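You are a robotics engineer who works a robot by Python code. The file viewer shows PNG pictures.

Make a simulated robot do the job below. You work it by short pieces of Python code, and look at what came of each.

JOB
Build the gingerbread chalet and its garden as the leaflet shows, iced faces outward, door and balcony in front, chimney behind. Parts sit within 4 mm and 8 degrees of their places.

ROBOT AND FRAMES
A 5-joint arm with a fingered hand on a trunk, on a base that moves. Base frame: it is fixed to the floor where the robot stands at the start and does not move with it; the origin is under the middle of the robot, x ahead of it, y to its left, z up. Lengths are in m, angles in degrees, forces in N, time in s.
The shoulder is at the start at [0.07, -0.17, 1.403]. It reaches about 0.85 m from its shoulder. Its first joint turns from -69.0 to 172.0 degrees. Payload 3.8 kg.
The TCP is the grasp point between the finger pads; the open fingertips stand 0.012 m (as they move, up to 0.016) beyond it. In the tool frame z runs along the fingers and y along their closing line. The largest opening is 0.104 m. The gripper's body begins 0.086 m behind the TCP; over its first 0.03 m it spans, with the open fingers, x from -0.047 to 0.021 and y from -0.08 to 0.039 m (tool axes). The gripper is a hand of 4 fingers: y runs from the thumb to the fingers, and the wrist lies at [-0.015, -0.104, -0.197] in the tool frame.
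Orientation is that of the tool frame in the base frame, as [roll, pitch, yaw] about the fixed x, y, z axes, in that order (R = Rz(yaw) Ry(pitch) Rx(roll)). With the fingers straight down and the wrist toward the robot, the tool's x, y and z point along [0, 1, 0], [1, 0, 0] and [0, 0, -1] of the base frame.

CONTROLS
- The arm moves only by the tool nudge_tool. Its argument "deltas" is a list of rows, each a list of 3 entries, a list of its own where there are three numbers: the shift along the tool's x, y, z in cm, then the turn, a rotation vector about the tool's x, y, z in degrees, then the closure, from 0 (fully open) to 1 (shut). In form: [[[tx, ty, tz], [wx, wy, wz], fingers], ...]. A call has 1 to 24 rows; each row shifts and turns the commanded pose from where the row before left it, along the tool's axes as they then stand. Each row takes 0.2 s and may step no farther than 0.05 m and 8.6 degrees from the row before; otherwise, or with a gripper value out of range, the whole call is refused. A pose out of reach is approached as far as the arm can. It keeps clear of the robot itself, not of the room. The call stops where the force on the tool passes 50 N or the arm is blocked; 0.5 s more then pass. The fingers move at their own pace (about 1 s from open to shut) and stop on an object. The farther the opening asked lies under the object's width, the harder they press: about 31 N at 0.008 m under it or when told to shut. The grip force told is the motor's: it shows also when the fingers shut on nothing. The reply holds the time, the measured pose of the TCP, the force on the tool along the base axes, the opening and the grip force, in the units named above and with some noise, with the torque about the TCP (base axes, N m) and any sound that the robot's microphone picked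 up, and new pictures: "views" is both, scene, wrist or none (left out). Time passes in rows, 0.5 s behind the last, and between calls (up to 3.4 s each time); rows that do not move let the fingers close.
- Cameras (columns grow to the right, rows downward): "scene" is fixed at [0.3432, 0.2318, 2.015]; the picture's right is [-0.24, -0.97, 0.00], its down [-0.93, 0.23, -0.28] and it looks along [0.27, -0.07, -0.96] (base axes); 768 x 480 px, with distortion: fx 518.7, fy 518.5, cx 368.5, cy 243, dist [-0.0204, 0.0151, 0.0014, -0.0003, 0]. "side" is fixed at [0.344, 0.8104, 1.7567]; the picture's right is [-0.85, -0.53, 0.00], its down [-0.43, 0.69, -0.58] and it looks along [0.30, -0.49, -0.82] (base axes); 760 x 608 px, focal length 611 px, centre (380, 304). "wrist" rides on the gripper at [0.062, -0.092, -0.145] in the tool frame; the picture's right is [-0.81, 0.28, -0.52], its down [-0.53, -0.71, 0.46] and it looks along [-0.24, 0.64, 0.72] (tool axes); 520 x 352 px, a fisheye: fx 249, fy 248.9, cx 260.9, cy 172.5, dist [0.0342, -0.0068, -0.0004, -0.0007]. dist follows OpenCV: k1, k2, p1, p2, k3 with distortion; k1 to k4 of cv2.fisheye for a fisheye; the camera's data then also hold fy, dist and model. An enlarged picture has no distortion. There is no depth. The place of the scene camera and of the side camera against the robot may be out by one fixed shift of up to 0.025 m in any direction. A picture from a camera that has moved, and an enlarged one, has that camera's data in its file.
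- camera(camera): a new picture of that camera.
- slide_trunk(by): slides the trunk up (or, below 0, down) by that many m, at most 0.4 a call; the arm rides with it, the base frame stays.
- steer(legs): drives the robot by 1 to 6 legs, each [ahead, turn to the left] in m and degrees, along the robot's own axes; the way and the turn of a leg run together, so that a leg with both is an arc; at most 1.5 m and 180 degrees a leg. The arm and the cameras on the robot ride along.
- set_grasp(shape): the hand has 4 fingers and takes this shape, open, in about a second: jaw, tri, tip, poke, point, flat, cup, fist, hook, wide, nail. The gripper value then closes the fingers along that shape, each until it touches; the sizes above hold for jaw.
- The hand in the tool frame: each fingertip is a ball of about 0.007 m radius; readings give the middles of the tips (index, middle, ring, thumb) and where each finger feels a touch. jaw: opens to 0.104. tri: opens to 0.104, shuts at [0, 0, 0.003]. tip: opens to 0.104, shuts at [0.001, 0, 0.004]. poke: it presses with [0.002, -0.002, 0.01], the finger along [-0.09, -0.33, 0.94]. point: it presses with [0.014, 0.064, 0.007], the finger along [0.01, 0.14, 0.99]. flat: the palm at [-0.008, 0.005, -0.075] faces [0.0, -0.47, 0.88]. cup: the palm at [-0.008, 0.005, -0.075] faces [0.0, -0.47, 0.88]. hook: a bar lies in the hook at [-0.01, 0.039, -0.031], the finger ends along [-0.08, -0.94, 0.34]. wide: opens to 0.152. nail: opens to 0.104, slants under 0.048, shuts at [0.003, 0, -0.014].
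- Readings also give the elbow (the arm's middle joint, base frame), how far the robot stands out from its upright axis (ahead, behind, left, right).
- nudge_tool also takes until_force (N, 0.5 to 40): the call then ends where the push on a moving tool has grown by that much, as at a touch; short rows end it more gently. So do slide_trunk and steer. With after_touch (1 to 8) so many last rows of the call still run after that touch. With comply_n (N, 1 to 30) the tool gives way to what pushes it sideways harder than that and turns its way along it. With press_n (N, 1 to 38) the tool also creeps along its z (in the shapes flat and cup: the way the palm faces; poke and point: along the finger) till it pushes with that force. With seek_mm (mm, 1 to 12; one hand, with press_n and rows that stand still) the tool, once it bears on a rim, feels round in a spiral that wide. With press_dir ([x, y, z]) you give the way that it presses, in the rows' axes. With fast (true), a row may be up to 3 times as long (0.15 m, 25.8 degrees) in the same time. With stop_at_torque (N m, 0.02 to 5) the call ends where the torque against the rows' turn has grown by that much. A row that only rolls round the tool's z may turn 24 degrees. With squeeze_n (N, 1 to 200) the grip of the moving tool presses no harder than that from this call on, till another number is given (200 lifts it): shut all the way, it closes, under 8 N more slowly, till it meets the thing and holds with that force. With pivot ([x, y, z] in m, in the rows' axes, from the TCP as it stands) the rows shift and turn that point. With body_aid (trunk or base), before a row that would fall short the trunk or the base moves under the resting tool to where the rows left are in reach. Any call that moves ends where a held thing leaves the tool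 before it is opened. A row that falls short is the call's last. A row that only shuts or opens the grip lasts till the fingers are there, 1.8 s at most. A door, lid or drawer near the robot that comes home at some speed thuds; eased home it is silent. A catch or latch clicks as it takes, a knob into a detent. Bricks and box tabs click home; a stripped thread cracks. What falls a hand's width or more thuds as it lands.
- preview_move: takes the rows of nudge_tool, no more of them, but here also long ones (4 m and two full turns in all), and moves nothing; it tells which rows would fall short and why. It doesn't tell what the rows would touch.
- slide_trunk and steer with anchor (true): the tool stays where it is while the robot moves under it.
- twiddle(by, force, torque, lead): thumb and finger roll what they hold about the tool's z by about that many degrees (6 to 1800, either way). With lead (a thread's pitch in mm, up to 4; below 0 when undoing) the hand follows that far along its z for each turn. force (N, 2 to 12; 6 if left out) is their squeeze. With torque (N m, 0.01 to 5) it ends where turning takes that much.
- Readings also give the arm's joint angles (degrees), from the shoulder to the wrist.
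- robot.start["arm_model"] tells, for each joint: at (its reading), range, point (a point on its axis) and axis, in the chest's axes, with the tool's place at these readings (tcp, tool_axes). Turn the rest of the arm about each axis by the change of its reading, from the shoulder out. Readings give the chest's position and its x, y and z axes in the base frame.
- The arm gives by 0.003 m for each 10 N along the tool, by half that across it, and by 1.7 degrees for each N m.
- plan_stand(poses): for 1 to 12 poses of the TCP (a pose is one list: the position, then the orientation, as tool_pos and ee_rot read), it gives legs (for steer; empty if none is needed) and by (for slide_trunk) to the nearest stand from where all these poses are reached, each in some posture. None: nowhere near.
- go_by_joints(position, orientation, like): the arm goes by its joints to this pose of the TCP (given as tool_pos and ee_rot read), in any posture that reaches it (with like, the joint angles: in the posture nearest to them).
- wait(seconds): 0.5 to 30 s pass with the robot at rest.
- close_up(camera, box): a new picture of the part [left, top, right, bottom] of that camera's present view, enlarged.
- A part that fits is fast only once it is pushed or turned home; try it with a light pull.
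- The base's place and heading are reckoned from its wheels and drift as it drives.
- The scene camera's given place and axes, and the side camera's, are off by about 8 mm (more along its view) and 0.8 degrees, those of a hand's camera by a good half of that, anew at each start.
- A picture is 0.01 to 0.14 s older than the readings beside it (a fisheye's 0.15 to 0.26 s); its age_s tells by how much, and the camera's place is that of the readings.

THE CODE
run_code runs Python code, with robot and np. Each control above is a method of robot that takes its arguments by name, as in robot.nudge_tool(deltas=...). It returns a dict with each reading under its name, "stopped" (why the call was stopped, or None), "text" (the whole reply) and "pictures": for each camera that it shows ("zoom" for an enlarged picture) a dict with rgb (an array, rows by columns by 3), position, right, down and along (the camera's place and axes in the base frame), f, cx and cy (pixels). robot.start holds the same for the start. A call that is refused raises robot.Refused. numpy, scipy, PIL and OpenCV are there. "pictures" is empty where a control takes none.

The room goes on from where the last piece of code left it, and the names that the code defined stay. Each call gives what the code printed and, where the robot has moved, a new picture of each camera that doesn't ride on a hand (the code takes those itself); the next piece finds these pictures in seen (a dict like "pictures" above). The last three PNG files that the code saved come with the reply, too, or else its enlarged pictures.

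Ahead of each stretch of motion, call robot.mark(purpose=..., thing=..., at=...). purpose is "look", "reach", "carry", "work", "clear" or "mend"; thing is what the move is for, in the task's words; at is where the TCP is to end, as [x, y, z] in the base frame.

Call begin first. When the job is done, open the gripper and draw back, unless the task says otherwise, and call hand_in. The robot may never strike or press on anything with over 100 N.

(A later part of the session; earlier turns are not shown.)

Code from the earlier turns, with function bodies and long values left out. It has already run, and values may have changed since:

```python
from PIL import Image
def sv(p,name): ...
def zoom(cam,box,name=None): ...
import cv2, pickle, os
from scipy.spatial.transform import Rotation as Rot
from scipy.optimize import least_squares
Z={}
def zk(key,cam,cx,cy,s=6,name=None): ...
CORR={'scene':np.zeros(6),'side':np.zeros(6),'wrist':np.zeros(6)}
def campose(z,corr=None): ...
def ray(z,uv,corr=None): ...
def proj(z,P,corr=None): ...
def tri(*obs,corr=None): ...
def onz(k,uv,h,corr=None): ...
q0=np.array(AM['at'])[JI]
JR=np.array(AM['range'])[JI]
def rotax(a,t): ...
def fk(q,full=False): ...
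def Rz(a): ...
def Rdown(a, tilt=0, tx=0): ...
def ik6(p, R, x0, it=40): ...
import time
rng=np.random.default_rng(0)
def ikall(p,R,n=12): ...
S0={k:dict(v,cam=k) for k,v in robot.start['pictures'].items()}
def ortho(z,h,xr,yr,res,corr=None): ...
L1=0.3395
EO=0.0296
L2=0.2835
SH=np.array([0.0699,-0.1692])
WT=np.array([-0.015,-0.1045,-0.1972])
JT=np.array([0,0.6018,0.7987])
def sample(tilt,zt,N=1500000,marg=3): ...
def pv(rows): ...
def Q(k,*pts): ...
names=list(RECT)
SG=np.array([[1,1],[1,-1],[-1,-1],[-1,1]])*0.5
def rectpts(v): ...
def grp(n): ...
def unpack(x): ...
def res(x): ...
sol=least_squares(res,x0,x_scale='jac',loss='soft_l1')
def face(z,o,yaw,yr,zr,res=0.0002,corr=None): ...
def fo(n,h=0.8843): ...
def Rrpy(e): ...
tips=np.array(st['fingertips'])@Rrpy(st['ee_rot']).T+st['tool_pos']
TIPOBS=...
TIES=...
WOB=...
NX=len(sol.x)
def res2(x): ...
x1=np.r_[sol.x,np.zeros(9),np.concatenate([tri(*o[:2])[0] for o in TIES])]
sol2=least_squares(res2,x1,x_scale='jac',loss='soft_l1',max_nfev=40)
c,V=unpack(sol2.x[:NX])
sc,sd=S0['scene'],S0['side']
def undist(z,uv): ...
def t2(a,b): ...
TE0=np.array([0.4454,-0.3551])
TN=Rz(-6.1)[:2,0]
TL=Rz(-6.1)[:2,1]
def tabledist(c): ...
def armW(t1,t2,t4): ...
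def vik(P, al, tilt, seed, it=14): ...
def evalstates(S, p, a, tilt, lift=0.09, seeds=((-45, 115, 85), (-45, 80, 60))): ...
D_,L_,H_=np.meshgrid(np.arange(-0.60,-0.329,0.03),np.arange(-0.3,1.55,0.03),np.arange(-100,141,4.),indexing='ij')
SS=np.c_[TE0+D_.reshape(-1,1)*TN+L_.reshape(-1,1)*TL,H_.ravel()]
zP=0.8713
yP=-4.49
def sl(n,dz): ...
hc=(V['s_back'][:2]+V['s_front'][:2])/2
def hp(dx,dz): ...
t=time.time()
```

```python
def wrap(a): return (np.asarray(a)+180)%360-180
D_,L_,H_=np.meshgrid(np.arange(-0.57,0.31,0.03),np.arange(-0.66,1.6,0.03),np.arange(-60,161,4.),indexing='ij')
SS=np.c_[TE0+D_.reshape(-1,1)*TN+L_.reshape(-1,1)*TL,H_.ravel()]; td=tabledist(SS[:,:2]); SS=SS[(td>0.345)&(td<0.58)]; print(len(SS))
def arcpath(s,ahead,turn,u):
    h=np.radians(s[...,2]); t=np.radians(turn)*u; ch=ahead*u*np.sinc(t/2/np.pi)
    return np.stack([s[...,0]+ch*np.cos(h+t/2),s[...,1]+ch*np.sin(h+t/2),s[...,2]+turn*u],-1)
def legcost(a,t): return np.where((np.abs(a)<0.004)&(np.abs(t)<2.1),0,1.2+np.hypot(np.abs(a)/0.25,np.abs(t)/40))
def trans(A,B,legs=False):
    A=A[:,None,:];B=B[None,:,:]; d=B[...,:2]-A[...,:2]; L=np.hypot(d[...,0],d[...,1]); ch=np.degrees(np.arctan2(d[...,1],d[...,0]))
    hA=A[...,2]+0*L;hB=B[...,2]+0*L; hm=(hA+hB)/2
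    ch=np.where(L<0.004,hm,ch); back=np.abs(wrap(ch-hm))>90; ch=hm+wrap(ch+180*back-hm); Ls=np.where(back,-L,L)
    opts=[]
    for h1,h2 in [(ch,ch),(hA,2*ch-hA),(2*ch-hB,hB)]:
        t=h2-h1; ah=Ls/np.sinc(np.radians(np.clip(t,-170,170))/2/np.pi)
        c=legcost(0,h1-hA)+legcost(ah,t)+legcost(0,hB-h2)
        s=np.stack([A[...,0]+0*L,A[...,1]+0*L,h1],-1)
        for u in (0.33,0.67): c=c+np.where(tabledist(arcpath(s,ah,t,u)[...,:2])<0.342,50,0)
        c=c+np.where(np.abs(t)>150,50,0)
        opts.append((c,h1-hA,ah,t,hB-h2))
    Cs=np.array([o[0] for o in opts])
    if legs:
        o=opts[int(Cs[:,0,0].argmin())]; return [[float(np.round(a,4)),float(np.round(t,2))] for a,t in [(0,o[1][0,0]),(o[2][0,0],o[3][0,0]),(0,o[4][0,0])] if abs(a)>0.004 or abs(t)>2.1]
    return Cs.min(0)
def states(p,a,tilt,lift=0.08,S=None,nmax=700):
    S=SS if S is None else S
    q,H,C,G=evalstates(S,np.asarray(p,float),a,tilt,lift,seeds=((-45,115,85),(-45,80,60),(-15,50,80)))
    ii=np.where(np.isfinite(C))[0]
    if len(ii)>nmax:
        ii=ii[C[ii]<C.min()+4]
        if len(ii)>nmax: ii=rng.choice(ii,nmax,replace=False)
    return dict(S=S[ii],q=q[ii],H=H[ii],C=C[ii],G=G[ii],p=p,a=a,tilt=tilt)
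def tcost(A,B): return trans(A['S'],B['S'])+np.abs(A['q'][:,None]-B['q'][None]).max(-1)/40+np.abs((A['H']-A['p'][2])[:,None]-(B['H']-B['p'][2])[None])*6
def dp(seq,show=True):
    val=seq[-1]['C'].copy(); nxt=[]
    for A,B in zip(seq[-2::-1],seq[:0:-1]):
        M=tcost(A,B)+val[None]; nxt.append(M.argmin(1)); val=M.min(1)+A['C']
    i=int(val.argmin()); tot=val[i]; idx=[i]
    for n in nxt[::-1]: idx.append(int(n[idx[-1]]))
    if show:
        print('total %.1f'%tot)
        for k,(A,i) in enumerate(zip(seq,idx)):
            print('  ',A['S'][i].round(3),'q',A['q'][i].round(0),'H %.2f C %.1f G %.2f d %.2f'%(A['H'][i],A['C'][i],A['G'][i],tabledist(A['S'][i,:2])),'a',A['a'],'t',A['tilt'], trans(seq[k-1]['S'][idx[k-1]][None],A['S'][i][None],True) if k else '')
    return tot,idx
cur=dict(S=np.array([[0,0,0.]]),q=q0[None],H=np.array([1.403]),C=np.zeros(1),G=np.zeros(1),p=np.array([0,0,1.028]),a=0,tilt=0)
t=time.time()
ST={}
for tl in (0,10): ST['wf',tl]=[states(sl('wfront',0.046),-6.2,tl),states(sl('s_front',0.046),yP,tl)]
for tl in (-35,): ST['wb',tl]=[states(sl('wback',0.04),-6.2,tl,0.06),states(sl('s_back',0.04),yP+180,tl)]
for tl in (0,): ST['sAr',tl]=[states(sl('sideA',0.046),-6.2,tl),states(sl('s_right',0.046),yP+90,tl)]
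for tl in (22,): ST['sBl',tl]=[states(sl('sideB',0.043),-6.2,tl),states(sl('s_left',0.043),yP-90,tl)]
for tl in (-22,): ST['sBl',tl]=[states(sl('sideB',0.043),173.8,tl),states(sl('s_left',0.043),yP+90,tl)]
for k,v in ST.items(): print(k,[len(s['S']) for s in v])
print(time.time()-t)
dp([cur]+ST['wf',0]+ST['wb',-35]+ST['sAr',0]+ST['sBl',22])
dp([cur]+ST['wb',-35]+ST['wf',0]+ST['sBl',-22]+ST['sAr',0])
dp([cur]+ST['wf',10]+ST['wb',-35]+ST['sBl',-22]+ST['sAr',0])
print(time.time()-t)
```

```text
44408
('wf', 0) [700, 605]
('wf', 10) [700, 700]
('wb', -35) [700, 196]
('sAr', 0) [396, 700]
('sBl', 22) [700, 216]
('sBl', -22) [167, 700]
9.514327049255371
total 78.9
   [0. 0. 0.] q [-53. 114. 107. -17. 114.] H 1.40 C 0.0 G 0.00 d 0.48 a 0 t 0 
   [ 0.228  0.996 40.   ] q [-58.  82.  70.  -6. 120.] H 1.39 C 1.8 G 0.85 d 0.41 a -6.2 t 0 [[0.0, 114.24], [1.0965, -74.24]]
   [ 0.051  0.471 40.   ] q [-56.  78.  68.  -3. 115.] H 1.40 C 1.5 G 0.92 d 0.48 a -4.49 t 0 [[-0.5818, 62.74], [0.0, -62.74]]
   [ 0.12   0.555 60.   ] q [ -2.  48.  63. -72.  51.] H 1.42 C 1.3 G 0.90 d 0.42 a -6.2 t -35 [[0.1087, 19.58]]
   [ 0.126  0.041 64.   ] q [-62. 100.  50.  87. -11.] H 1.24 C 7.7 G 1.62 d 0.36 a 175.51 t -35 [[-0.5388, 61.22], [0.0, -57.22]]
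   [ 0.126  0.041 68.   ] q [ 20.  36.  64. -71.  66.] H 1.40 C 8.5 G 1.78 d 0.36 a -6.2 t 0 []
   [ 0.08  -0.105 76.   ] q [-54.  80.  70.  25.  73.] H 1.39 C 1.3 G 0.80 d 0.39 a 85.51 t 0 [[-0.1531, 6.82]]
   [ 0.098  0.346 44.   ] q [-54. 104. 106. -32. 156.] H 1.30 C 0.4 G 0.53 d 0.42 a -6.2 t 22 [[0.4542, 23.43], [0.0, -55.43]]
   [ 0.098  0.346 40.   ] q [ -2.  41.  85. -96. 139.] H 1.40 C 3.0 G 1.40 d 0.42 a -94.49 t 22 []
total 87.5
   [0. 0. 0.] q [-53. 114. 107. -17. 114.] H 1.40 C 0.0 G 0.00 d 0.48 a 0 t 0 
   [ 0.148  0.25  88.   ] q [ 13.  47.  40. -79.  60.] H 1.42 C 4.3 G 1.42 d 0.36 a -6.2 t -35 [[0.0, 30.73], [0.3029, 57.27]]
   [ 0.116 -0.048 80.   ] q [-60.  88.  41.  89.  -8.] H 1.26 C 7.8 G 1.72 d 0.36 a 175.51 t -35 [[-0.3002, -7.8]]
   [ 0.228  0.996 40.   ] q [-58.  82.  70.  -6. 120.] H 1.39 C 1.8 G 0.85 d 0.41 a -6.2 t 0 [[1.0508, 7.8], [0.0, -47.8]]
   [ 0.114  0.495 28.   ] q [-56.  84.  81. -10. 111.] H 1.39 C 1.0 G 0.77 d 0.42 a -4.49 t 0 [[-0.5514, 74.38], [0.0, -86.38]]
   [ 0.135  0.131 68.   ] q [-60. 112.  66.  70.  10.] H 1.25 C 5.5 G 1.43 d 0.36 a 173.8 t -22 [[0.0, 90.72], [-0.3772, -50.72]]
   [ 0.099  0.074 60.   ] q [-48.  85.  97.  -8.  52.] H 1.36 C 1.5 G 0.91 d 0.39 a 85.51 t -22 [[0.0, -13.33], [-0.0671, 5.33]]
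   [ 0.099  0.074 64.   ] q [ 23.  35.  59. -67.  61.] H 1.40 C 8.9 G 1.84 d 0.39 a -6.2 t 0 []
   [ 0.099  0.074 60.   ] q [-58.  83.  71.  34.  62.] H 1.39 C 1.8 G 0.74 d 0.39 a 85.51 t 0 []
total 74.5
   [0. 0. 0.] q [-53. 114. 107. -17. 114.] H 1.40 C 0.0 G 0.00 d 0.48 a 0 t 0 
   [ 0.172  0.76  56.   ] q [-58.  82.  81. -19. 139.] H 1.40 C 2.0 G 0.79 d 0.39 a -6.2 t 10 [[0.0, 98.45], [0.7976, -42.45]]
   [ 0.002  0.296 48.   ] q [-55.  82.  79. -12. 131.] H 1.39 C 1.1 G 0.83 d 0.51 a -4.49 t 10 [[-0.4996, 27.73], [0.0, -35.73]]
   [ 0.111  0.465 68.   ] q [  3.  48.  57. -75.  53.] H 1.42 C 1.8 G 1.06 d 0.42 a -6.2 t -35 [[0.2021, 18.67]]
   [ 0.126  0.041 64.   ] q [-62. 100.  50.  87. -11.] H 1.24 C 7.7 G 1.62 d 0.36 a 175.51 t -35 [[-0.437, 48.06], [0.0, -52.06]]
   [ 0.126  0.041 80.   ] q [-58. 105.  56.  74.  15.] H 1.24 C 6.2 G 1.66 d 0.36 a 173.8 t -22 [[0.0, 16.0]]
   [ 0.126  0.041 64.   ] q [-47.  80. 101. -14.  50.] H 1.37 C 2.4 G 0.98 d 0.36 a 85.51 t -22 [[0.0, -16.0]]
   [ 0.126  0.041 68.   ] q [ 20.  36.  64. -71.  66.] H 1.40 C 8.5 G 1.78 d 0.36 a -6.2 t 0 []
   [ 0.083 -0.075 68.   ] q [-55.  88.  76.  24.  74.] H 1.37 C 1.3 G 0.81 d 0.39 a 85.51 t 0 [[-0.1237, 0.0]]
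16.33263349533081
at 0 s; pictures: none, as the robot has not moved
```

```python
def res3(x):
    r=res2(x); c,V=unpack(x[:NX]); r[-1]=(np.linalg.norm(V['s_left'][:2]-V['s_right'][:2])-0.1318)/0.00003; return r
sol3=least_squares(res3,sol2.x,x_scale='jac',loss='soft_l1',max_nfev=30); c,V=unpack(sol3.x[:NX]); c['wrist']=sol3.x[NX:NX+6]; CORR.update(c); print(c); print(sol3.fun[-75:].round(1))
for n in ['plate','s_back','s_left','s_f1','wfront','sideB','f1','ceil','chim']: print(n,V[n])
lib=r'''
from scipy.ndimage import map_coordinates, gaussian_filter
def Tm(p,R): T=np.eye(4); T[:3,:3]=R; T[:3,3]=p; return T
def Td(v): return Tm(v[:3],Rot.from_rotvec(v[3:6]).as_matrix())
def Tv(T): return np.r_[T[:3,3],Rot.from_matrix(T[:3,:3]).as_rotvec()]
def ap(T,P): return np.asarray(P)@T[:3,:3].T+T[:3,3]
inv=np.linalg.inv
def show(T): return 'p %s mm rpy %s'%((T[:3,3]*1000).round(1),Rot.from_matrix(T[:3,:3]).as_euler('xyz',degrees=True).round(2))
class Model:
    def __init__(s,col): s.E=[]; s.F=[]; s.col=col
    def prism(s,poly,t,T=np.eye(4),skip=(),edges=True):
        poly=np.array(poly,float)/1000; t=t/1000
        if np.sum(poly[:,0]*np.roll(poly[:,1],-1)-poly[:,1]*np.roll(poly[:,0],-1))<0: raise ValueError('cw')
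        n=len(poly); A=ap(T,np.c_[np.full(n,-t/2),poly]); B=ap(T,np.c_[np.full(n,t/2),poly]); ex=T[:3,0]
        d=np.roll(poly,-1,0)-poly; N=np.c_[np.zeros(n),d[:,1],-d[:,0]]; N=(N/np.linalg.norm(N,axis=1)[:,None])@T[:3,:3].T
        s.F+=[A,B]
        for i in range(n):
            j=(i+1)%n; s.F.append(np.array([A[i],A[j],B[j],B[i]]))
            if i in skip or not edges: continue
            s.E+=[(A[i],A[j],-ex,N[i],'e'),(B[i],B[j],ex,N[i],'e')]
            if j not in skip and np.cross(np.r_[d[i],0],np.r_[d[j],0])[2]>0: s.E.append((A[j],B[j],N[i],N[j],'e'))
        return s
    def hole(s,cx,cy,dx,dy,z=0):
        P=np.c_[SG*[dx,dy]+[cx,cy],np.full(4,z)]/1000
        for i in range(4):
            a,b=P[i],P[(i+1)%4]; m=(a+b)/2-P.mean(0); s.E.append((a,b,np.array([0,0,1.]),-m/np.linalg.norm(m),'h'))
        return s
    def samples(s,step=0.0015):
        if getattr(s,'_s',None) is None:
            o=[]
            for k,(a,b,n1,n2,ty) in enumerate(s.E):
                L=np.linalg.norm(b-a)
                if L<0.003: continue
                m=max(2,int((L-0.002)/step))
                for u in np.linspace(0.0012/L,1-0.0012/L,m): o.append(np.r_[a+(b-a)*u,(b-a)/L,n1,n2,ty=='h',k])
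            s._s=np.array(o)
        return s._s
def occluded(cp,P,objs):
    occ=np.zeros(len(P),bool); D=P-cp; Ln=np.linalg.norm(D,axis=1)
    for M,T in objs:
        for F in M.F:
            F=ap(T,F); n=np.cross(F,np.roll(F,-1,0)).sum(0); n/=np.linalg.norm(n)+1e-15
            den=D@n; t=((F[0]-cp)@n)/np.where(np.abs(den)<1e-12,1e-12,den); ii=np.where((t>0)&((1-t)*Ln>0.0008)&~occ)[0]
            if not len(ii): continue
            X=cp+D[ii]*t[ii,None]; ax=[a for a in range(3) if a!=np.abs(n).argmax()]; x=X[:,ax]; f=F[:,ax]; g=np.roll(f,-1,0)
            cr=((f[None,:,1]>x[:,None,1])!=(g[None,:,1]>x[:,None,1]))&(x[:,None,0]<(g[:,0]-f[:,0])*(x[:,None,1]-f[:,1])/(g[:,1]-f[:,1]+1e-15)+f[:,0])
            occ[ii[cr.sum(1)%2==1]]=True
    return occ
def iscol(c,col):
    R,G,B=c[...,0]+1,c[...,1]+1,c[...,2]+1
    if col=='brown': return (R/G>1.42)&(R/B>1.8)
    if col=='green': return (G/R>1.25)&(G/B>1.4)&(R<130)
    if col=='white': return (R/B<1.6)&(R/G<1.25)&(G/R<1.12)&(R>60)
    if col=='plate': return (R/B<1.45)&(R/G<1.2)&(G/R<1.12)&(R>95)
    return R>0
def ishand(c):
    R,G,B=c[...,0]+1,c[...,1]+1,c[...,2]+1
    return ((np.maximum(np.maximum(R,G),B)/np.minimum(np.minimum(R,G),B)<1.3)&(R<95))|((G/R>1.15)&(G/B>1.7)&(R>90))
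def cproj(z,Tc,P):
    q=(P-Tc[:3,3])@Tc[:3,:3]
    if z.get('model')=='fisheye':
        r=np.hypot(q[:,0],q[:,1])+1e-12; th=np.arctan2(r,q[:,2]); k=z['dist']; td=th*(1+k[0]*th**2+k[1]*th**4+k[2]*th**6+k[3]*th**8)
        return np.c_[z['f']*td*q[:,0]/r+z['cx'],z['fy']*td*q[:,1]/r+z['cy']]
    w=np.maximum(q[:,2],1e-3); return np.c_[z['f']*q[:,0]/w+z['cx'],z['f']*q[:,1]/w+z['cy']]
def camT(z): p,R=campose(z); return Tm(p,R)
def findedges(z,Tc,M,T,occl,wmm):
    S=M.samples(); P=ap(T,S[:,:3]); R=T[:3,:3]; cp=Tc[:3,3]; v=cp-P; dist=np.linalg.norm(v,axis=1); v/=dist[:,None]
    n1,n2=S[:,6:9]@R.T,S[:,9:12]@R.T; c1,c2=np.sum(n1*v,1),np.sum(n2*v,1); hole=S[:,12]>0
    uv=cproj(z,Tc,P); Hh,Ww=z['rgb'].shape[:2]
    ok=(np.maximum(c1,c2)>0.06)&(uv[:,0]>6)&(uv[:,0]<Ww-7)&(uv[:,1]>6)&(uv[:,1]<Hh-7)&((P-cp)@Tc[:3,2]>0.02)&(np.abs(np.sum((S[:,3:6]@R.T)*v,1))<0.96)
    ok&=hole|(np.minimum(c1,c2)>0.2)|(np.minimum(c1,c2)<0.0)
    ii=np.where(ok)[0]
    if len(ii): ii=ii[~occluded(cp,P[ii],[(M,T)]+list(occl))]
    if not len(ii): return None
    P,uv,S,n1,n2,c1,c2,hole,dist,v=[a[ii] for a in (P,uv,S,n1,n2,c1,c2,hole,dist,v)]
    e=S[:,3:6]@R.T; tg=cproj(z,Tc,P+e*1e-4)-uv; tg/=np.linalg.norm(tg,axis=1)[:,None]; nr=np.c_[tg[:,1],-tg[:,0]]
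    pe=np.cross(e,v); pe/=np.linalg.norm(pe,axis=1)[:,None]; dd=cproj(z,Tc,P+pe*1e-4)-uv; ppm=np.abs(np.sum(dd*nr,1))*10
    ins=np.where(hole[:,None],-n2,np.where((c1>c2)[:,None],-(n2-n1*np.sum(n1*n2,1)[:,None]),-(n1-n2*np.sum(n1*n2,1)[:,None])))
    nr*=-np.sign(np.sum((cproj(z,Tc,P+ins*1e-4)-uv)*nr,1))[:,None]   # points outward
    if '_sm' not in z: z['_sm']=gaussian_filter(np.asarray(z['rgb'],np.float32),(0.7,0.7,0))
    im=z['_sm']; pm=np.median(ppm); w=max(2.5,wmm*pm); off=max(2.5,min(5,0.8*pm)); st=0.5; k=np.arange(-np.ceil(w+off),np.ceil(w+off)+0.01,st); no=int(round(off/st))
    prof=0
    for a in (-1.5,0,1.5):
        X=uv[:,None]+nr[:,None]*k[None,:,None]+tg[:,None]*a
        prof=prof+np.stack([map_coordinates(im[...,c],[X[...,1],X[...,0]],order=1,mode='nearest') for c in range(3)],-1)/3
    g=np.zeros(prof.shape[:2]); g[:,1:-1]=np.linalg.norm(prof[:,2:]-prof[:,:-2],axis=-1)
    ci=np.roll(prof,no,1); co=np.roll(prof,-no,1); crease=(np.minimum(c1,c2)>0)&~hole
    good=iscol(ci,M.col)&(np.abs(k)<=w)[None]&(g>=np.roll(g,1,1))&(g>np.roll(g,-1,1))&(g>4)&(np.linalg.norm(ci-co,axis=-1)>18)
    good&=np.where(hole[:,None],ci.sum(-1)>co.sum(-1)+25,~ishand(co)&np.where(crease[:,None],iscol(co,M.col),True))
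    sc=np.where(good,np.minimum(g,25)*np.exp(-0.5*(k/(0.6*w))**2)[None]+0.01*g,0); j=np.clip(sc.argmax(1),1,len(k)-2); r=np.arange(len(j)); ok=sc[r,j]>0
    a,b,c=g[r,j-1],g[r,j],g[r,j+1]; kk=k[j]+st*np.clip(0.5*(a-c)/(a-2*b+c-1e-9),-1,1)
    if not ok.any(): return None
    return dict(P=S[ok,:3],uv=(uv+nr*kk[:,None])[ok],n=nr[ok],sig=np.sqrt(0.5**2+(np.where(hole,0.08,np.where(crease,0.25,0.15))*ppm)**2)[ok],ppm=ppm[ok],eid=S[ok,13].astype(int),tot=len(ok))
def efit(items,x0,prior,ws=(4,2.5,1.5,1.0,0.8),verbose=True):
    # items(x) -> list of (picture, camera pose, model, model pose, occluders)
    x=np.array(x0,float)
    for w in ws:
        ob=[findedges(z,Tc,M,T,oc,w) for z,Tc,M,T,oc in items(x)]
        def f(x,split=False):
            r=[np.sum((cproj(z,Tc,ap(T,o['P']))-o['uv'])*o['n'],1)/o['sig'] if o else np.zeros(0) for (z,Tc,M,T,oc),o in zip(items(x),ob)]
            return r
        for it in range(4):
            r0=np.concatenate(f(x)); wt=1/np.sqrt(1+(r0/max(1.5,w*1.2))**2)/2.5
            F=lambda x: np.r_[np.concatenate(f(x))*wt,prior(x)]
            f0=F(x); J=np.stack([(F(x+1e-6*e)-f0)/1e-6 for e in np.eye(len(x))],1); x=x-np.linalg.lstsq(J,f0,rcond=None)[0]
    cov=np.linalg.pinv(J.T@J)
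    if verbose: print('  edges',' '.join('%s:%d/%d %.2f'%(it[0]['cam'][:2],len(r),o['tot'],np.median(np.abs(r*o['sig']/o['ppm']))) for it,r,o in zip(items(x),f(x),ob) if o))
    return x,ob,cov
def overlay(its,obs=None,sc=1):
    out={}
    for n,(z,Tc,M,T,oc) in enumerate(its):
        if id(z) not in out: out[id(z)]=cv2.resize(np.asarray(z['rgb']).astype(np.uint8),None,fx=sc,fy=sc,interpolation=cv2.INTER_CUBIC)
        im=out[id(z)]; S=M.samples(); P=ap(T,S[:,:3]); v=Tc[:3,3]-P
        P=P[(np.maximum(np.sum((S[:,6:9]@T[:3,:3].T)*v,1),np.sum((S[:,9:12]@T[:3,:3].T)*v,1))>0)&(-v@Tc[:3,2]>0.02)]
        P=P[~occluded(Tc[:3,3],P,[(M,T)]+list(oc))]
        for u in (cproj(z,Tc,P)+0.5)*sc-0.5:
            if 0<=u[0]<im.shape[1]-1 and 0<=u[1]<im.shape[0]-1: cv2.circle(im,(int(round(u[0]*8)),int(round(u[1]*8))),7,(0,255,255) if M.col!='plate' else (255,0,255),-1,cv2.LINE_AA,3)
    return list(out.values())
def montage(ims,name,cols=2):
    h=max(i.shape[0] for i in ims); w=max(i.shape[1] for i in ims); cols=min(cols,len(ims)); rows=-(-len(ims)//cols); M=np.zeros((rows*h,cols*w,3),np.uint8)
    for k,i in enumerate(ims): M[k//cols*h:k//cols*h+i.shape[0],k%cols*w:k%cols*w+i.shape[1]]=i
    Image.fromarray(M).save(name)
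'''
exec(lib)
TH=7.5
def slab(w,h,tw,tl=12,col='brown',top=None):
    w=w/2-0.2; h=h-0.2
    M=Model(col).prism(top if top is not None else [(-w,0.2),(w,0.2),(w,h),(-w,h)],TH); M.prism([(-tw/2,-tl),(tw/2,-tl),(tw/2,0.2),(-tw/2,0.2)],TH,edges=False); M.tw=tw; M.tl=tl; return M
MOD={'wall':slab(140,60,120),'side':slab(90,60,70),'rail':slab(120,20,100),'fence':slab(56,22,36),
 'gable':slab(140,50,80,top=[(-69.8,0.2),(69.8,0.2),(69.8,15),(0,49.8),(-69.8,15)]),
 'tree':slab(46,70,24,col='green',top=[(-23.5,0.2),(23.5,0.2),(14,22),(18.5,22),(10,42),(13.5,42),(1.2,70),(-1.2,70),(-13.5,42),(-10,42),(-18.5,22),(-14,22)]),
 'cow':slab(40,33,30,col='white',top=[(-19,0.2),(19,0.2),(19.5,25),(27.5,23),(31,28),(26,42),(16.5,42),(12,33),(-18.5,33),(-21.5,29.5)])}
zP=V['plate'][2]; yP=V['plate'][3]
TPL=Tm(V['plate'][:3],Rz(yP)); SLOT={}
MP=Model('plate'); dx,dy=V['plate'][4:6]*1000
MP.prism([(-dy/2,-13),(dy/2,-13),(dy/2,0),(-dy/2,0)],dx,skip=(0,1,3)); 
for n in names:
    if n.startswith('s_'):
        l=ap(inv(TPL),V[n][:3])*1000; SLOT[n]=l[:2]; MP.hole(l[0],l[1],V[n][4]*1000,V[n][5]*1000); print(n,l.round(2),(V[n][4:]*1000).round(2))
g1=tri(('sc_r1',(247,345)),('sd_r1',(551,433)))[0]; g2=tri(('sc_r2',(82,369)),('sd_r2',(487,364)))[0]
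ex=Rz(-6.1)[:,0]; ey=Rz(-6.1)[:,1]; ez=np.array([0,0,1.])
t3=tri(('sc_r3',(574,65)),('sd_r5',(226,139)))[0]; t1=tri(('sc_r3',(105,127)),('sd_r6',(99,101)))[0]
c2=tri(('sc_r4',(428,141)),('sd_r4',(307,203)))[0]; c1=tri(('sc_r4',(148,178)),('sd_r4',(72,450)))[0]
PART={}
for n,m,p in [('wfront','wall',V['wfront'][:3]-0.06*ez),('wback','wall',V['wback'][:3]-0.06*ez),('sideA','side',V['sideA'][:3]-0.06*ez),('sideB','side',V['sideB'][:3]-0.06*ez),('rail','rail',V['rail'][:3]-0.02*ez),
  *[(f,'fence',V[f][:3]-0.022*ez) for f in ['f1','f2','f3','f4']],('g1','gable',g1+0.0037*ex-0.05*ez),('g2','gable',g2+0.0037*ex-0.05*ez),
  ('t1','tree',t1-0.07*ez),('t2','tree',(t1+t3)/2-0.07*ez),('t3','tree',t3-0.07*ez),('cow1','cow',c1+0.0037*ex-0.0165*ey-0.042*ez),('cow2','cow',c2+0.0037*ex-0.0165*ey-0.042*ez)]:
    PART[n]=dict(M=MOD[m],T=Tm(p,Rz(-6.1)),kind=m,where='rack')
def zat(cam,P,s=6):
    uv=proj(S0[cam],P)[0]; z=zk('tmp',cam,uv[0],uv[1],s); return z
ims=[]
for n,p in PART.items():
    ctr=ap(p['T'],[0,0,0.02]); zs=[zat('scene',ctr),zat('side',ctr)]; p['zs']=zs; T0=p['T']
    oc=[(o['M'],o['T']) for k,o in PART.items() if k!=n and np.linalg.norm(o['T'][:3,3]-T0[:3,3])<0.13]
    it=lambda x:[(z,camT(z),p['M'],T0@Td(x),oc) for z in zs]
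    x,ob,cov=efit(it,np.zeros(6),lambda x:x/[0.003,0.003,0.003,0.005,0.02,0.02],ws=(2,1.2,0.8)); p['T']=T0@Td(x); print(n,show(p['T']))
    if n in('g1','t2','cow1','sideB','f2','wback'): ims+=overlay(it(x))
montage(ims[:4],'a.png');montage(ims[4:8],'b.png');montage(ims[8:],'c.png')
```

```text
{'scene': array([-0.0032, -0.0071, -0.0321, -0.0093, -0.0026, -0.0092]), 'side': array([-0.0043, -0.0064, -0.0106,  0.003 , -0.0004, -0.0005]), 'wrist': array([-0.002 ,  0.002 ,  0.0017,  0.0109, -0.004 ,  0.0044])}
[ 0.6  2.2 -0.8  0.9  2.3 -0.2  0.9 -1.8  1.8 -0.7 -0.1 -0.6 -0.  -4.4 -0.8  0.5 -2.   0.7  0.2  0.  -0.9 -0.7 -0.1  0.1  0.4  0.4 -0.2  1.2  0.2 -0.2 -1.8
  1.2 -0.3 -1.3  0.2  0.2 -0.  -3.4  0.3 -0.2  1.6 -1.6  0.5  0.4 -2.2 -0.6 -1.2 -6.7 -1.1  0.5 -1.3 -0.4 -0.4  2.3  2.6  1.1 -0.5 -0.8 -0.4 -0.5  0.7  0.6
  2.5  1.8 -0.4 -0.3 -0.3 -0.4  0.2  0.2  1.7  1.   0.2  0.3 -0.1]
plate [ 0.6849  0.0384  0.8699 -4.4783  0.22    0.319 ]
s_back [ 0.7796  0.081   0.8699 -4.4783  0.0087  0.1217]
s_left [ 0.7337  0.1507  0.8699 -4.4783  0.0719  0.0089]
s_f1 [ 0.5998  0.1669  0.8699 -4.4783  0.0089  0.038 ]
wfront [ 0.8636  0.6287  0.9314 -6.273   0.007   0.1398]
sideB [ 0.7485  0.3139  0.9315 -6.193   0.0072  0.0897]
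f1 [ 0.6247  0.6995  0.8932 -5.8926  0.007   0.056 ]
ceil [ 0.6765 -0.2659  0.8818 -5.57    0.1476  0.1531]
chim [ 0.6672  0.2565  0.8956 -6.0666  0.0197  0.0201]
s_back [91.06 49.88  0.  ] [  8.71 121.72]
s_left [ 39.91 115.8   -0.  ] [71.9   8.88]
s_right [ 40.02 -16.    -0.  ] [72.05  8.79]
s_front [-10.98  49.92   0.  ] [  8.73 121.83]
s_tree1 [ 90.93 -84.79  -0.  ] [ 8.96 25.86]
s_tree2 [  55.01 -129.67    0.  ] [ 8.86 25.92]
s_tree3 [ 22.02 -81.78   0.  ] [ 8.63 25.66]
s_cow2 [ -18.02 -124.65    0.  ] [ 8.92 31.99]
s_cow1 [-51.97 -71.8   -0.  ] [ 8.79 31.87]
s_f1 [-94.89 121.49  -0.  ] [ 8.86 37.97]
s_f2 [-94.81  -2.17  -0.  ] [ 8.63 38.  ]
s_f3 [-94.9  -63.85   0.  ] [ 8.68 37.89]
s_f4 [ -94.86 -125.63    0.  ] [ 8.69 37.59]
  edges sc:339/396 0.08 si:160/314 0.14
wfront p [863.6 628.8 871.8] mm rpy [ 0.03  0.02 -6.17]
  edges sc:352/355 0.14 si:213/396 0.11
wback p [845.6 464.8 871.6] mm rpy [ 0.2   0.13 -6.09]
  edges sc:243/256 0.08 si:212/297 0.12
sideA p [828.2 305.8 871.4] mm rpy [ 0.25  0.36 -5.97]
  edges sc:256/256 0.11 si:279/297 0.15
sideB p [748.8 314.3 871.8] mm rpy [ 0.21  0.15 -6.02]
  edges sc:235/262 0.12 si:252/276 0.12
rail p [583.2 326.8 870.4] mm rpy [-0.11  5.19 -6.17]
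  edges sc:113/153 0.14 si:111/121 0.06
f1 p [624.5 699.7 871.1] mm rpy [-0.02  1.29 -6.18]
  edges sc:124/153 0.15 si:128/137 0.07
f2 p [616.  622.1 871.5] mm rpy [ 0.02  1.18 -6.11]
  edges sc:122/153 0.14 si:134/153 0.08
f3 p [607.6 544.5 871.6] mm rpy [ 0.02  0.95 -6.12]
  edges sc:131/153 0.14 si:115/153 0.09
f4 p [599.3 466.9 871.8] mm rpy [-0.03  0.9  -6.12]
  edges sc:295/327 0.18 si:276/305 0.18
g1 p [783.6 637.3 870.6] mm rpy [ 0.12  0.87 -6.09]
  edges sc:289/316 0.20 si:274/327 0.19
g2 p [765.7 473.2 870.9] mm rpy [ 0.14  0.65 -6.12]
  edges sc:93/140 0.14 si:136/220 0.18
t1 p [703.4 686.1 872.2] mm rpy [ 0.02  0.41 -6.23]
  edges sc:91/136 0.17 si:107/166 0.13
t2 p [694.6 606.5 872.6] mm rpy [ 0.06  0.4  -6.08]
  edges sc:108/162 0.10 si:110/168 0.13
t3 p [686.  527.  872.9] mm rpy [ 0.13  0.35 -6.09]
  edges sc:91/140 0.19 si:89/150 0.17
cow1 p [673.8 412.2 872.1] mm rpy [-0.11  0.69 -6.06]
  edges sc:61/119 0.12 si:79/148 0.10
cow2 p [662.8 313.5 872.8] mm rpy [-0.03  0.71 -6.12]
at 0 s; pictures: a.png, b.png, c.png
```

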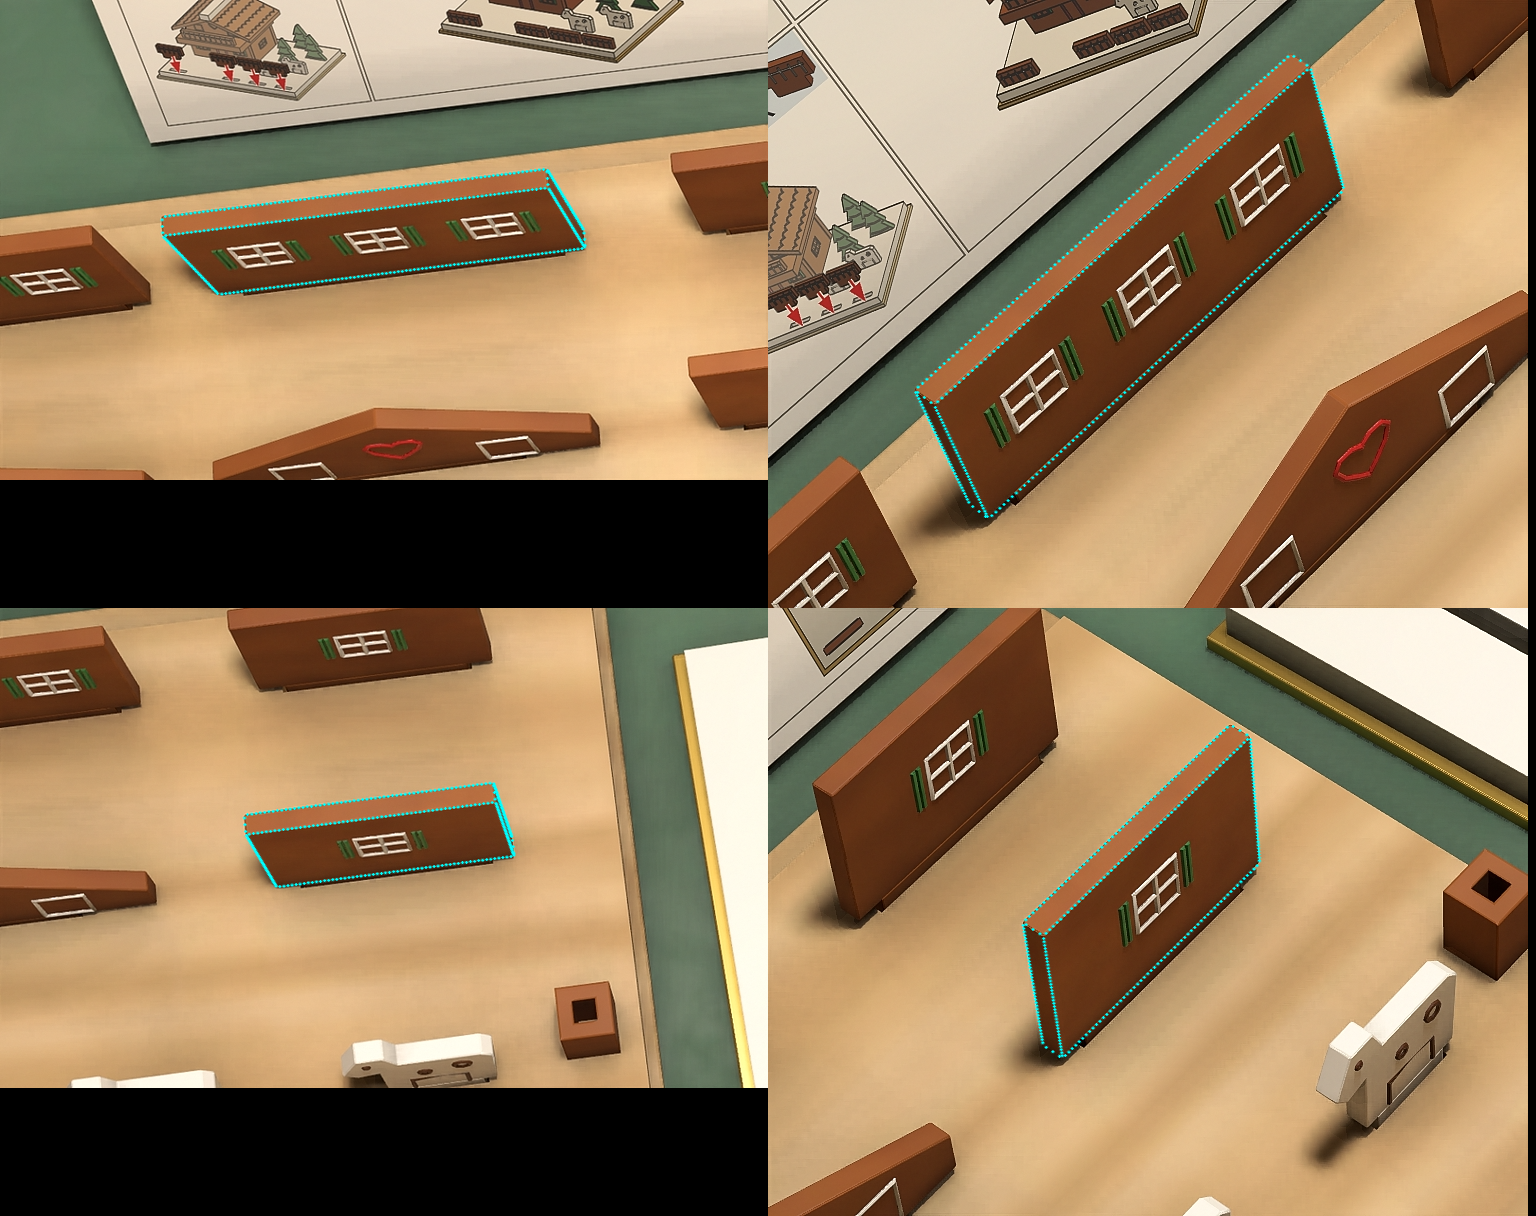

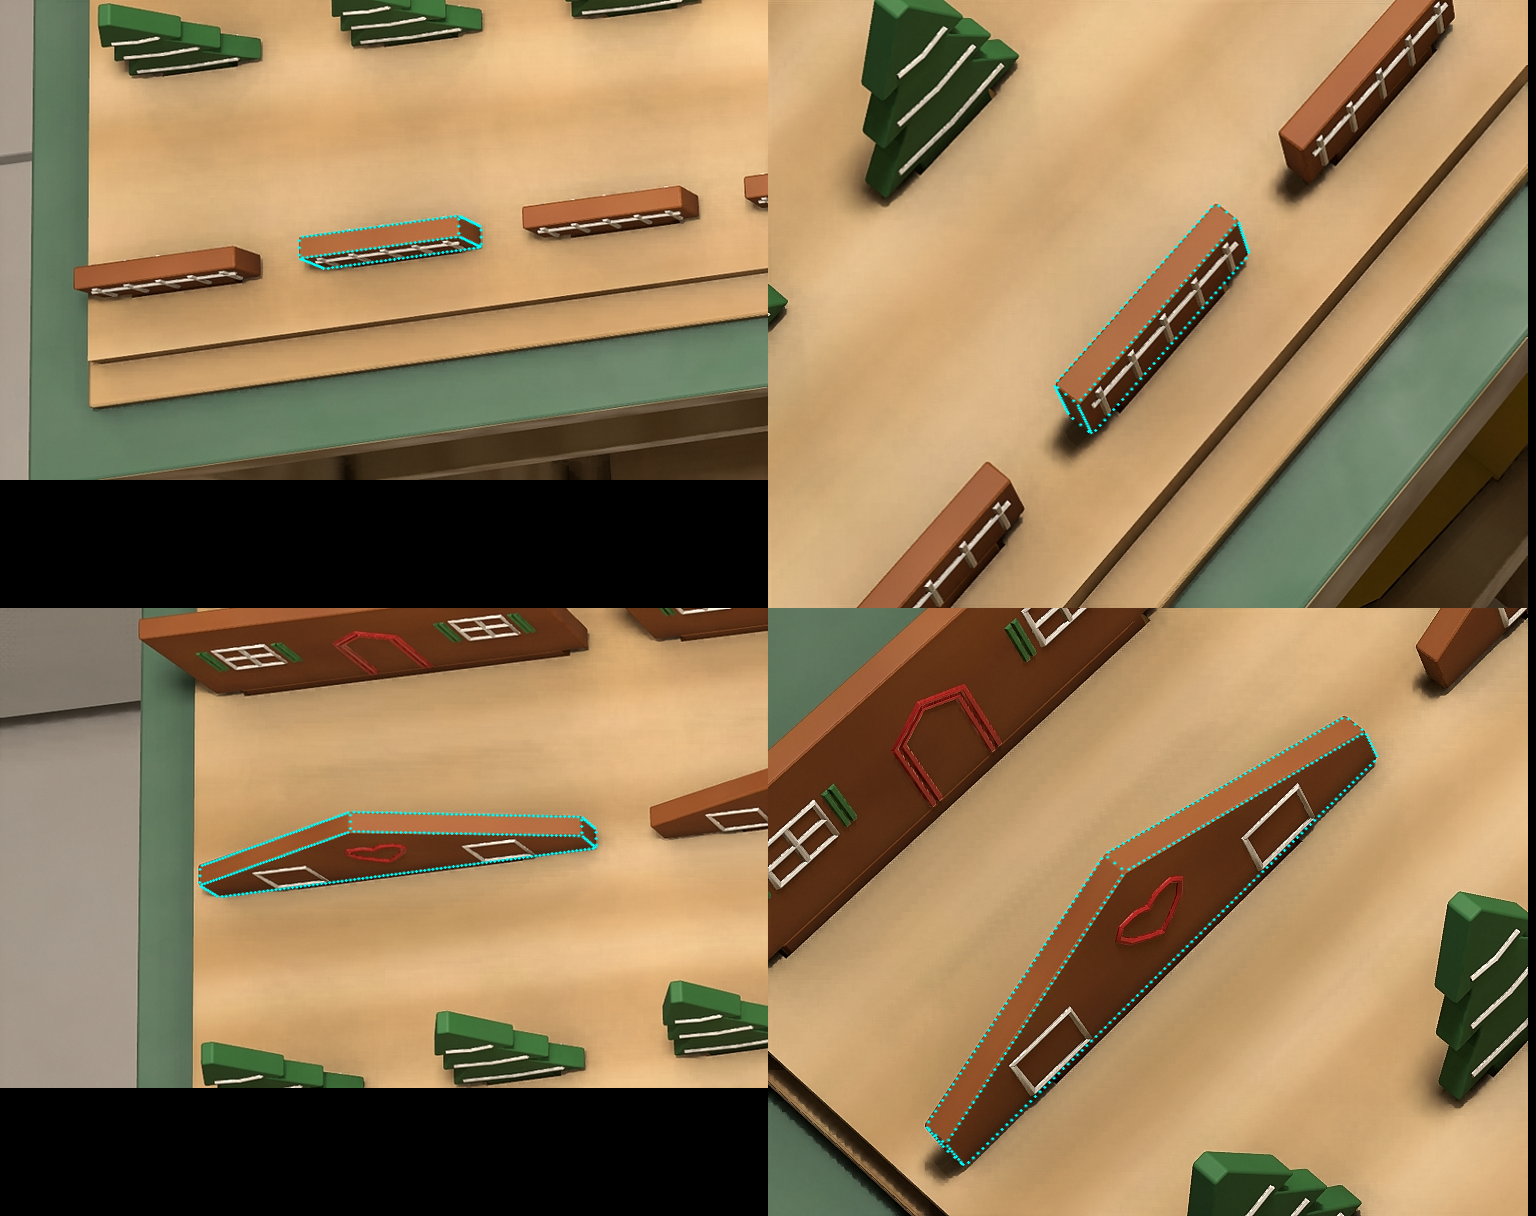

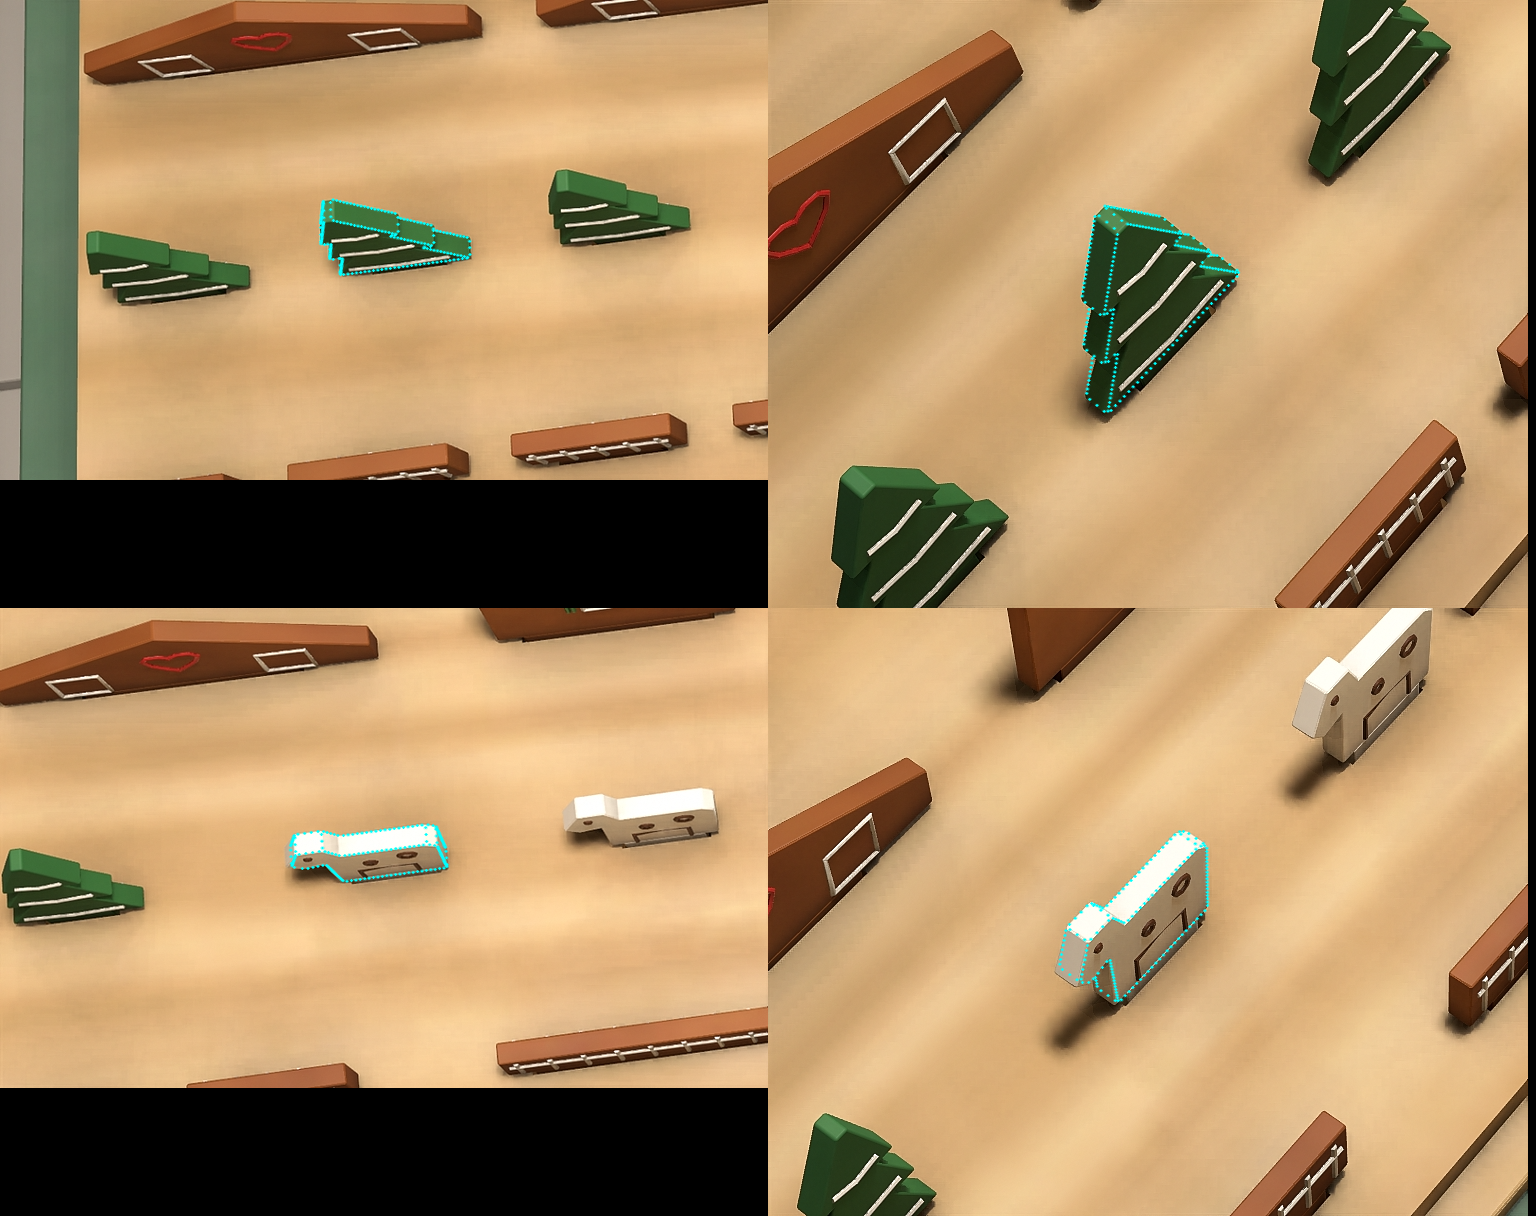

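```python
SLOT={'s_back':(91,50,9,122),'s_left':(40,116,72,9),'s_right':(40,-16,72,9),'s_front':(-11,50,9,122),'s_tree1':(91,-85,9,26),'s_tree2':(55,-130,9,26),'s_tree3':(22,-82,9,26),'s_cow2':(-18,-125,9,32),'s_cow1':(-52,-72,9,32),'s_f1':(-95,122,9,38),'s_f2':(-95,-2,9,38),'s_f3':(-95,-64,9,38),'s_f4':(-95,-126,9,38)}
def mkplate(d=0.):
    M=Model('plate'); M.prism([(-160,-13),(160,-13),(160,0),(-160,0)],220,edges=False)
    P=np.c_[SG*[0.22,0.32],np.zeros(4)]
    for i in range(4):
        a,b=P[i],P[(i+1)%4]; m=(a+b)/2; M.E.append((a,b,ez,m/np.linalg.norm(m),'h')) if False else None
    for n,(x,y,a,b) in SLOT.items(): M.hole(x,y,a+d,b+d)
    return M
MP=mkplate()
PZ=[Z[k] for k in ['sc_plate1','sc_plate2','sc_plate3','sc_plate4','sd_plate1','sd_plate2','sd_plate3']]
BP=['wfront','wback','sideA','sideB','f1','f2','f4','g1','g2']
C0={k:v.copy() for k,v in CORR.items()}; T00={n:Tm(PART[n]['T'][:3,3],Rz(-6.1)) for n in BP}; TPL0=TPL.copy()
def camTc(z,c): p,R=campose(z,c); return Tm(p,R)
def items(x):
    c={'scene':C0['scene']+x[:6],'side':C0['side']+x[6:12]}
    o=[(z,camTc(z,c),MP,TPL0,[]) for z in PZ]
    for i,n in enumerate(BP):
        v=x[12+4*i:16+4*i]; T=T00[n]@Td(np.r_[v[:3],0,0,v[3]]); o+=[(z,camTc(z,c),PART[n]['M'],T,[]) for z in PART[n]['zs']]
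    return o
def prior(x):
    zz=np.array([T00[n][2,3]+x[14+4*i] for i,n in enumerate(BP)])
    return np.r_[x[:12]/0.02,x[12:]/0.02,(zz[1:4]-zz[0])/2e-5,(zz[5:7]-zz[4])/2e-5]
x,ob,cov=efit(items,np.zeros(12+4*len(BP)),prior,ws=(1.2,0.8,0.6)); print(x[:12])
its=items(x)
for (z,Tc,M,T,oc),o in list(zip(its,ob))[:7]:
    r=np.sum((cproj(z,Tc,ap(T,o['P']))-o['uv'])*o['n'],1)/o['ppm']; print(z['cam'],'mean inward res mm',r.mean().round(3),r.std().round(3))
for k,n in enumerate(BP): print(n,show(its[7+2*k][3]),(Rz(-6.1).T@(its[7+2*k][3][:3,3]-its[7][3][:3,3])*1000).round(2))
CORR['scene']=C0['scene']+x[:6];CORR['side']=C0['side']+x[6:12]
z=zk('leaf','scene',303,148,10,'a.png')
```

```text
edges sc:652/652 0.05 sc:506/506 0.04 sc:454/478 0.05 sc:381/381 0.03 si:596/596 0.06 si:598/598 0.05 si:363/363 0.05 sc:339/396 0.11 si:159/314 0.14 sc:346/355 0.13 si:212/396 0.12 sc:238/256 0.10 si:214/297 0.10 sc:255/256 0.13 si:281/297 0.15 sc:78/105 0.12 si:110/121 0.17 sc:87/105 0.11 si:128/137 0.14 sc:102/119 0.09 si:113/153 0.12 sc:312/327 0.22 si:274/305 0.19 sc:311/316 0.17 si:275/327 0.19
[ 0.0002  0.0047  0.0014 -0.0036  0.0006 -0.0012  0.0015  0.0031 -0.0013 -0.0026  0.0008 -0.0015]
scene mean inward res mm 0.028 0.074
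scene mean inward res mm 0.012 0.057
scene mean inward res mm 0.049 0.067
scene mean inward res mm 0.03 0.075
side mean inward res mm -0.057 0.033
side mean inward res mm -0.055 0.032
side mean inward res mm -0.049 0.031
wfront p [863.7 629.1 871.4] mm rpy [ 0.    0.   -6.17] [0. 0. 0.]
wback p [845.8 465.  871.4] mm rpy [ 0.    0.   -6.13] [  -0.36 -165.06   -0.  ]
sideA p [828.6 305.9 871.4] mm rpy [ 0.    0.   -6.04] [  -0.6  -325.06    0.  ]
sideB p [749.  314.5 871.4] mm rpy [ 0.    0.   -6.07] [ -80.6  -324.97    0.  ]
f1 p [625.  700.2 871.3] mm rpy [ 0.    0.   -6.11] [-244.92   45.4    -0.06]
f2 p [616.6 622.7 871.3] mm rpy [ 0.    0.   -6.16] [-245.04  -32.59   -0.06]
f4 p [599.7 467.6 871.3] mm rpy [ 0.    0.   -6.19] [-245.33 -188.63   -0.05]
g1 p [784.1 637.7 870.3] mm rpy [ 0.    0.   -6.13] [-80.06   0.08  -1.09]
g2 p [766.2 473.6 870.4] mm rpy [ 0.    0.   -6.17] [ -80.43 -164.98   -0.93]
at 0 s; pictures: a.png
```

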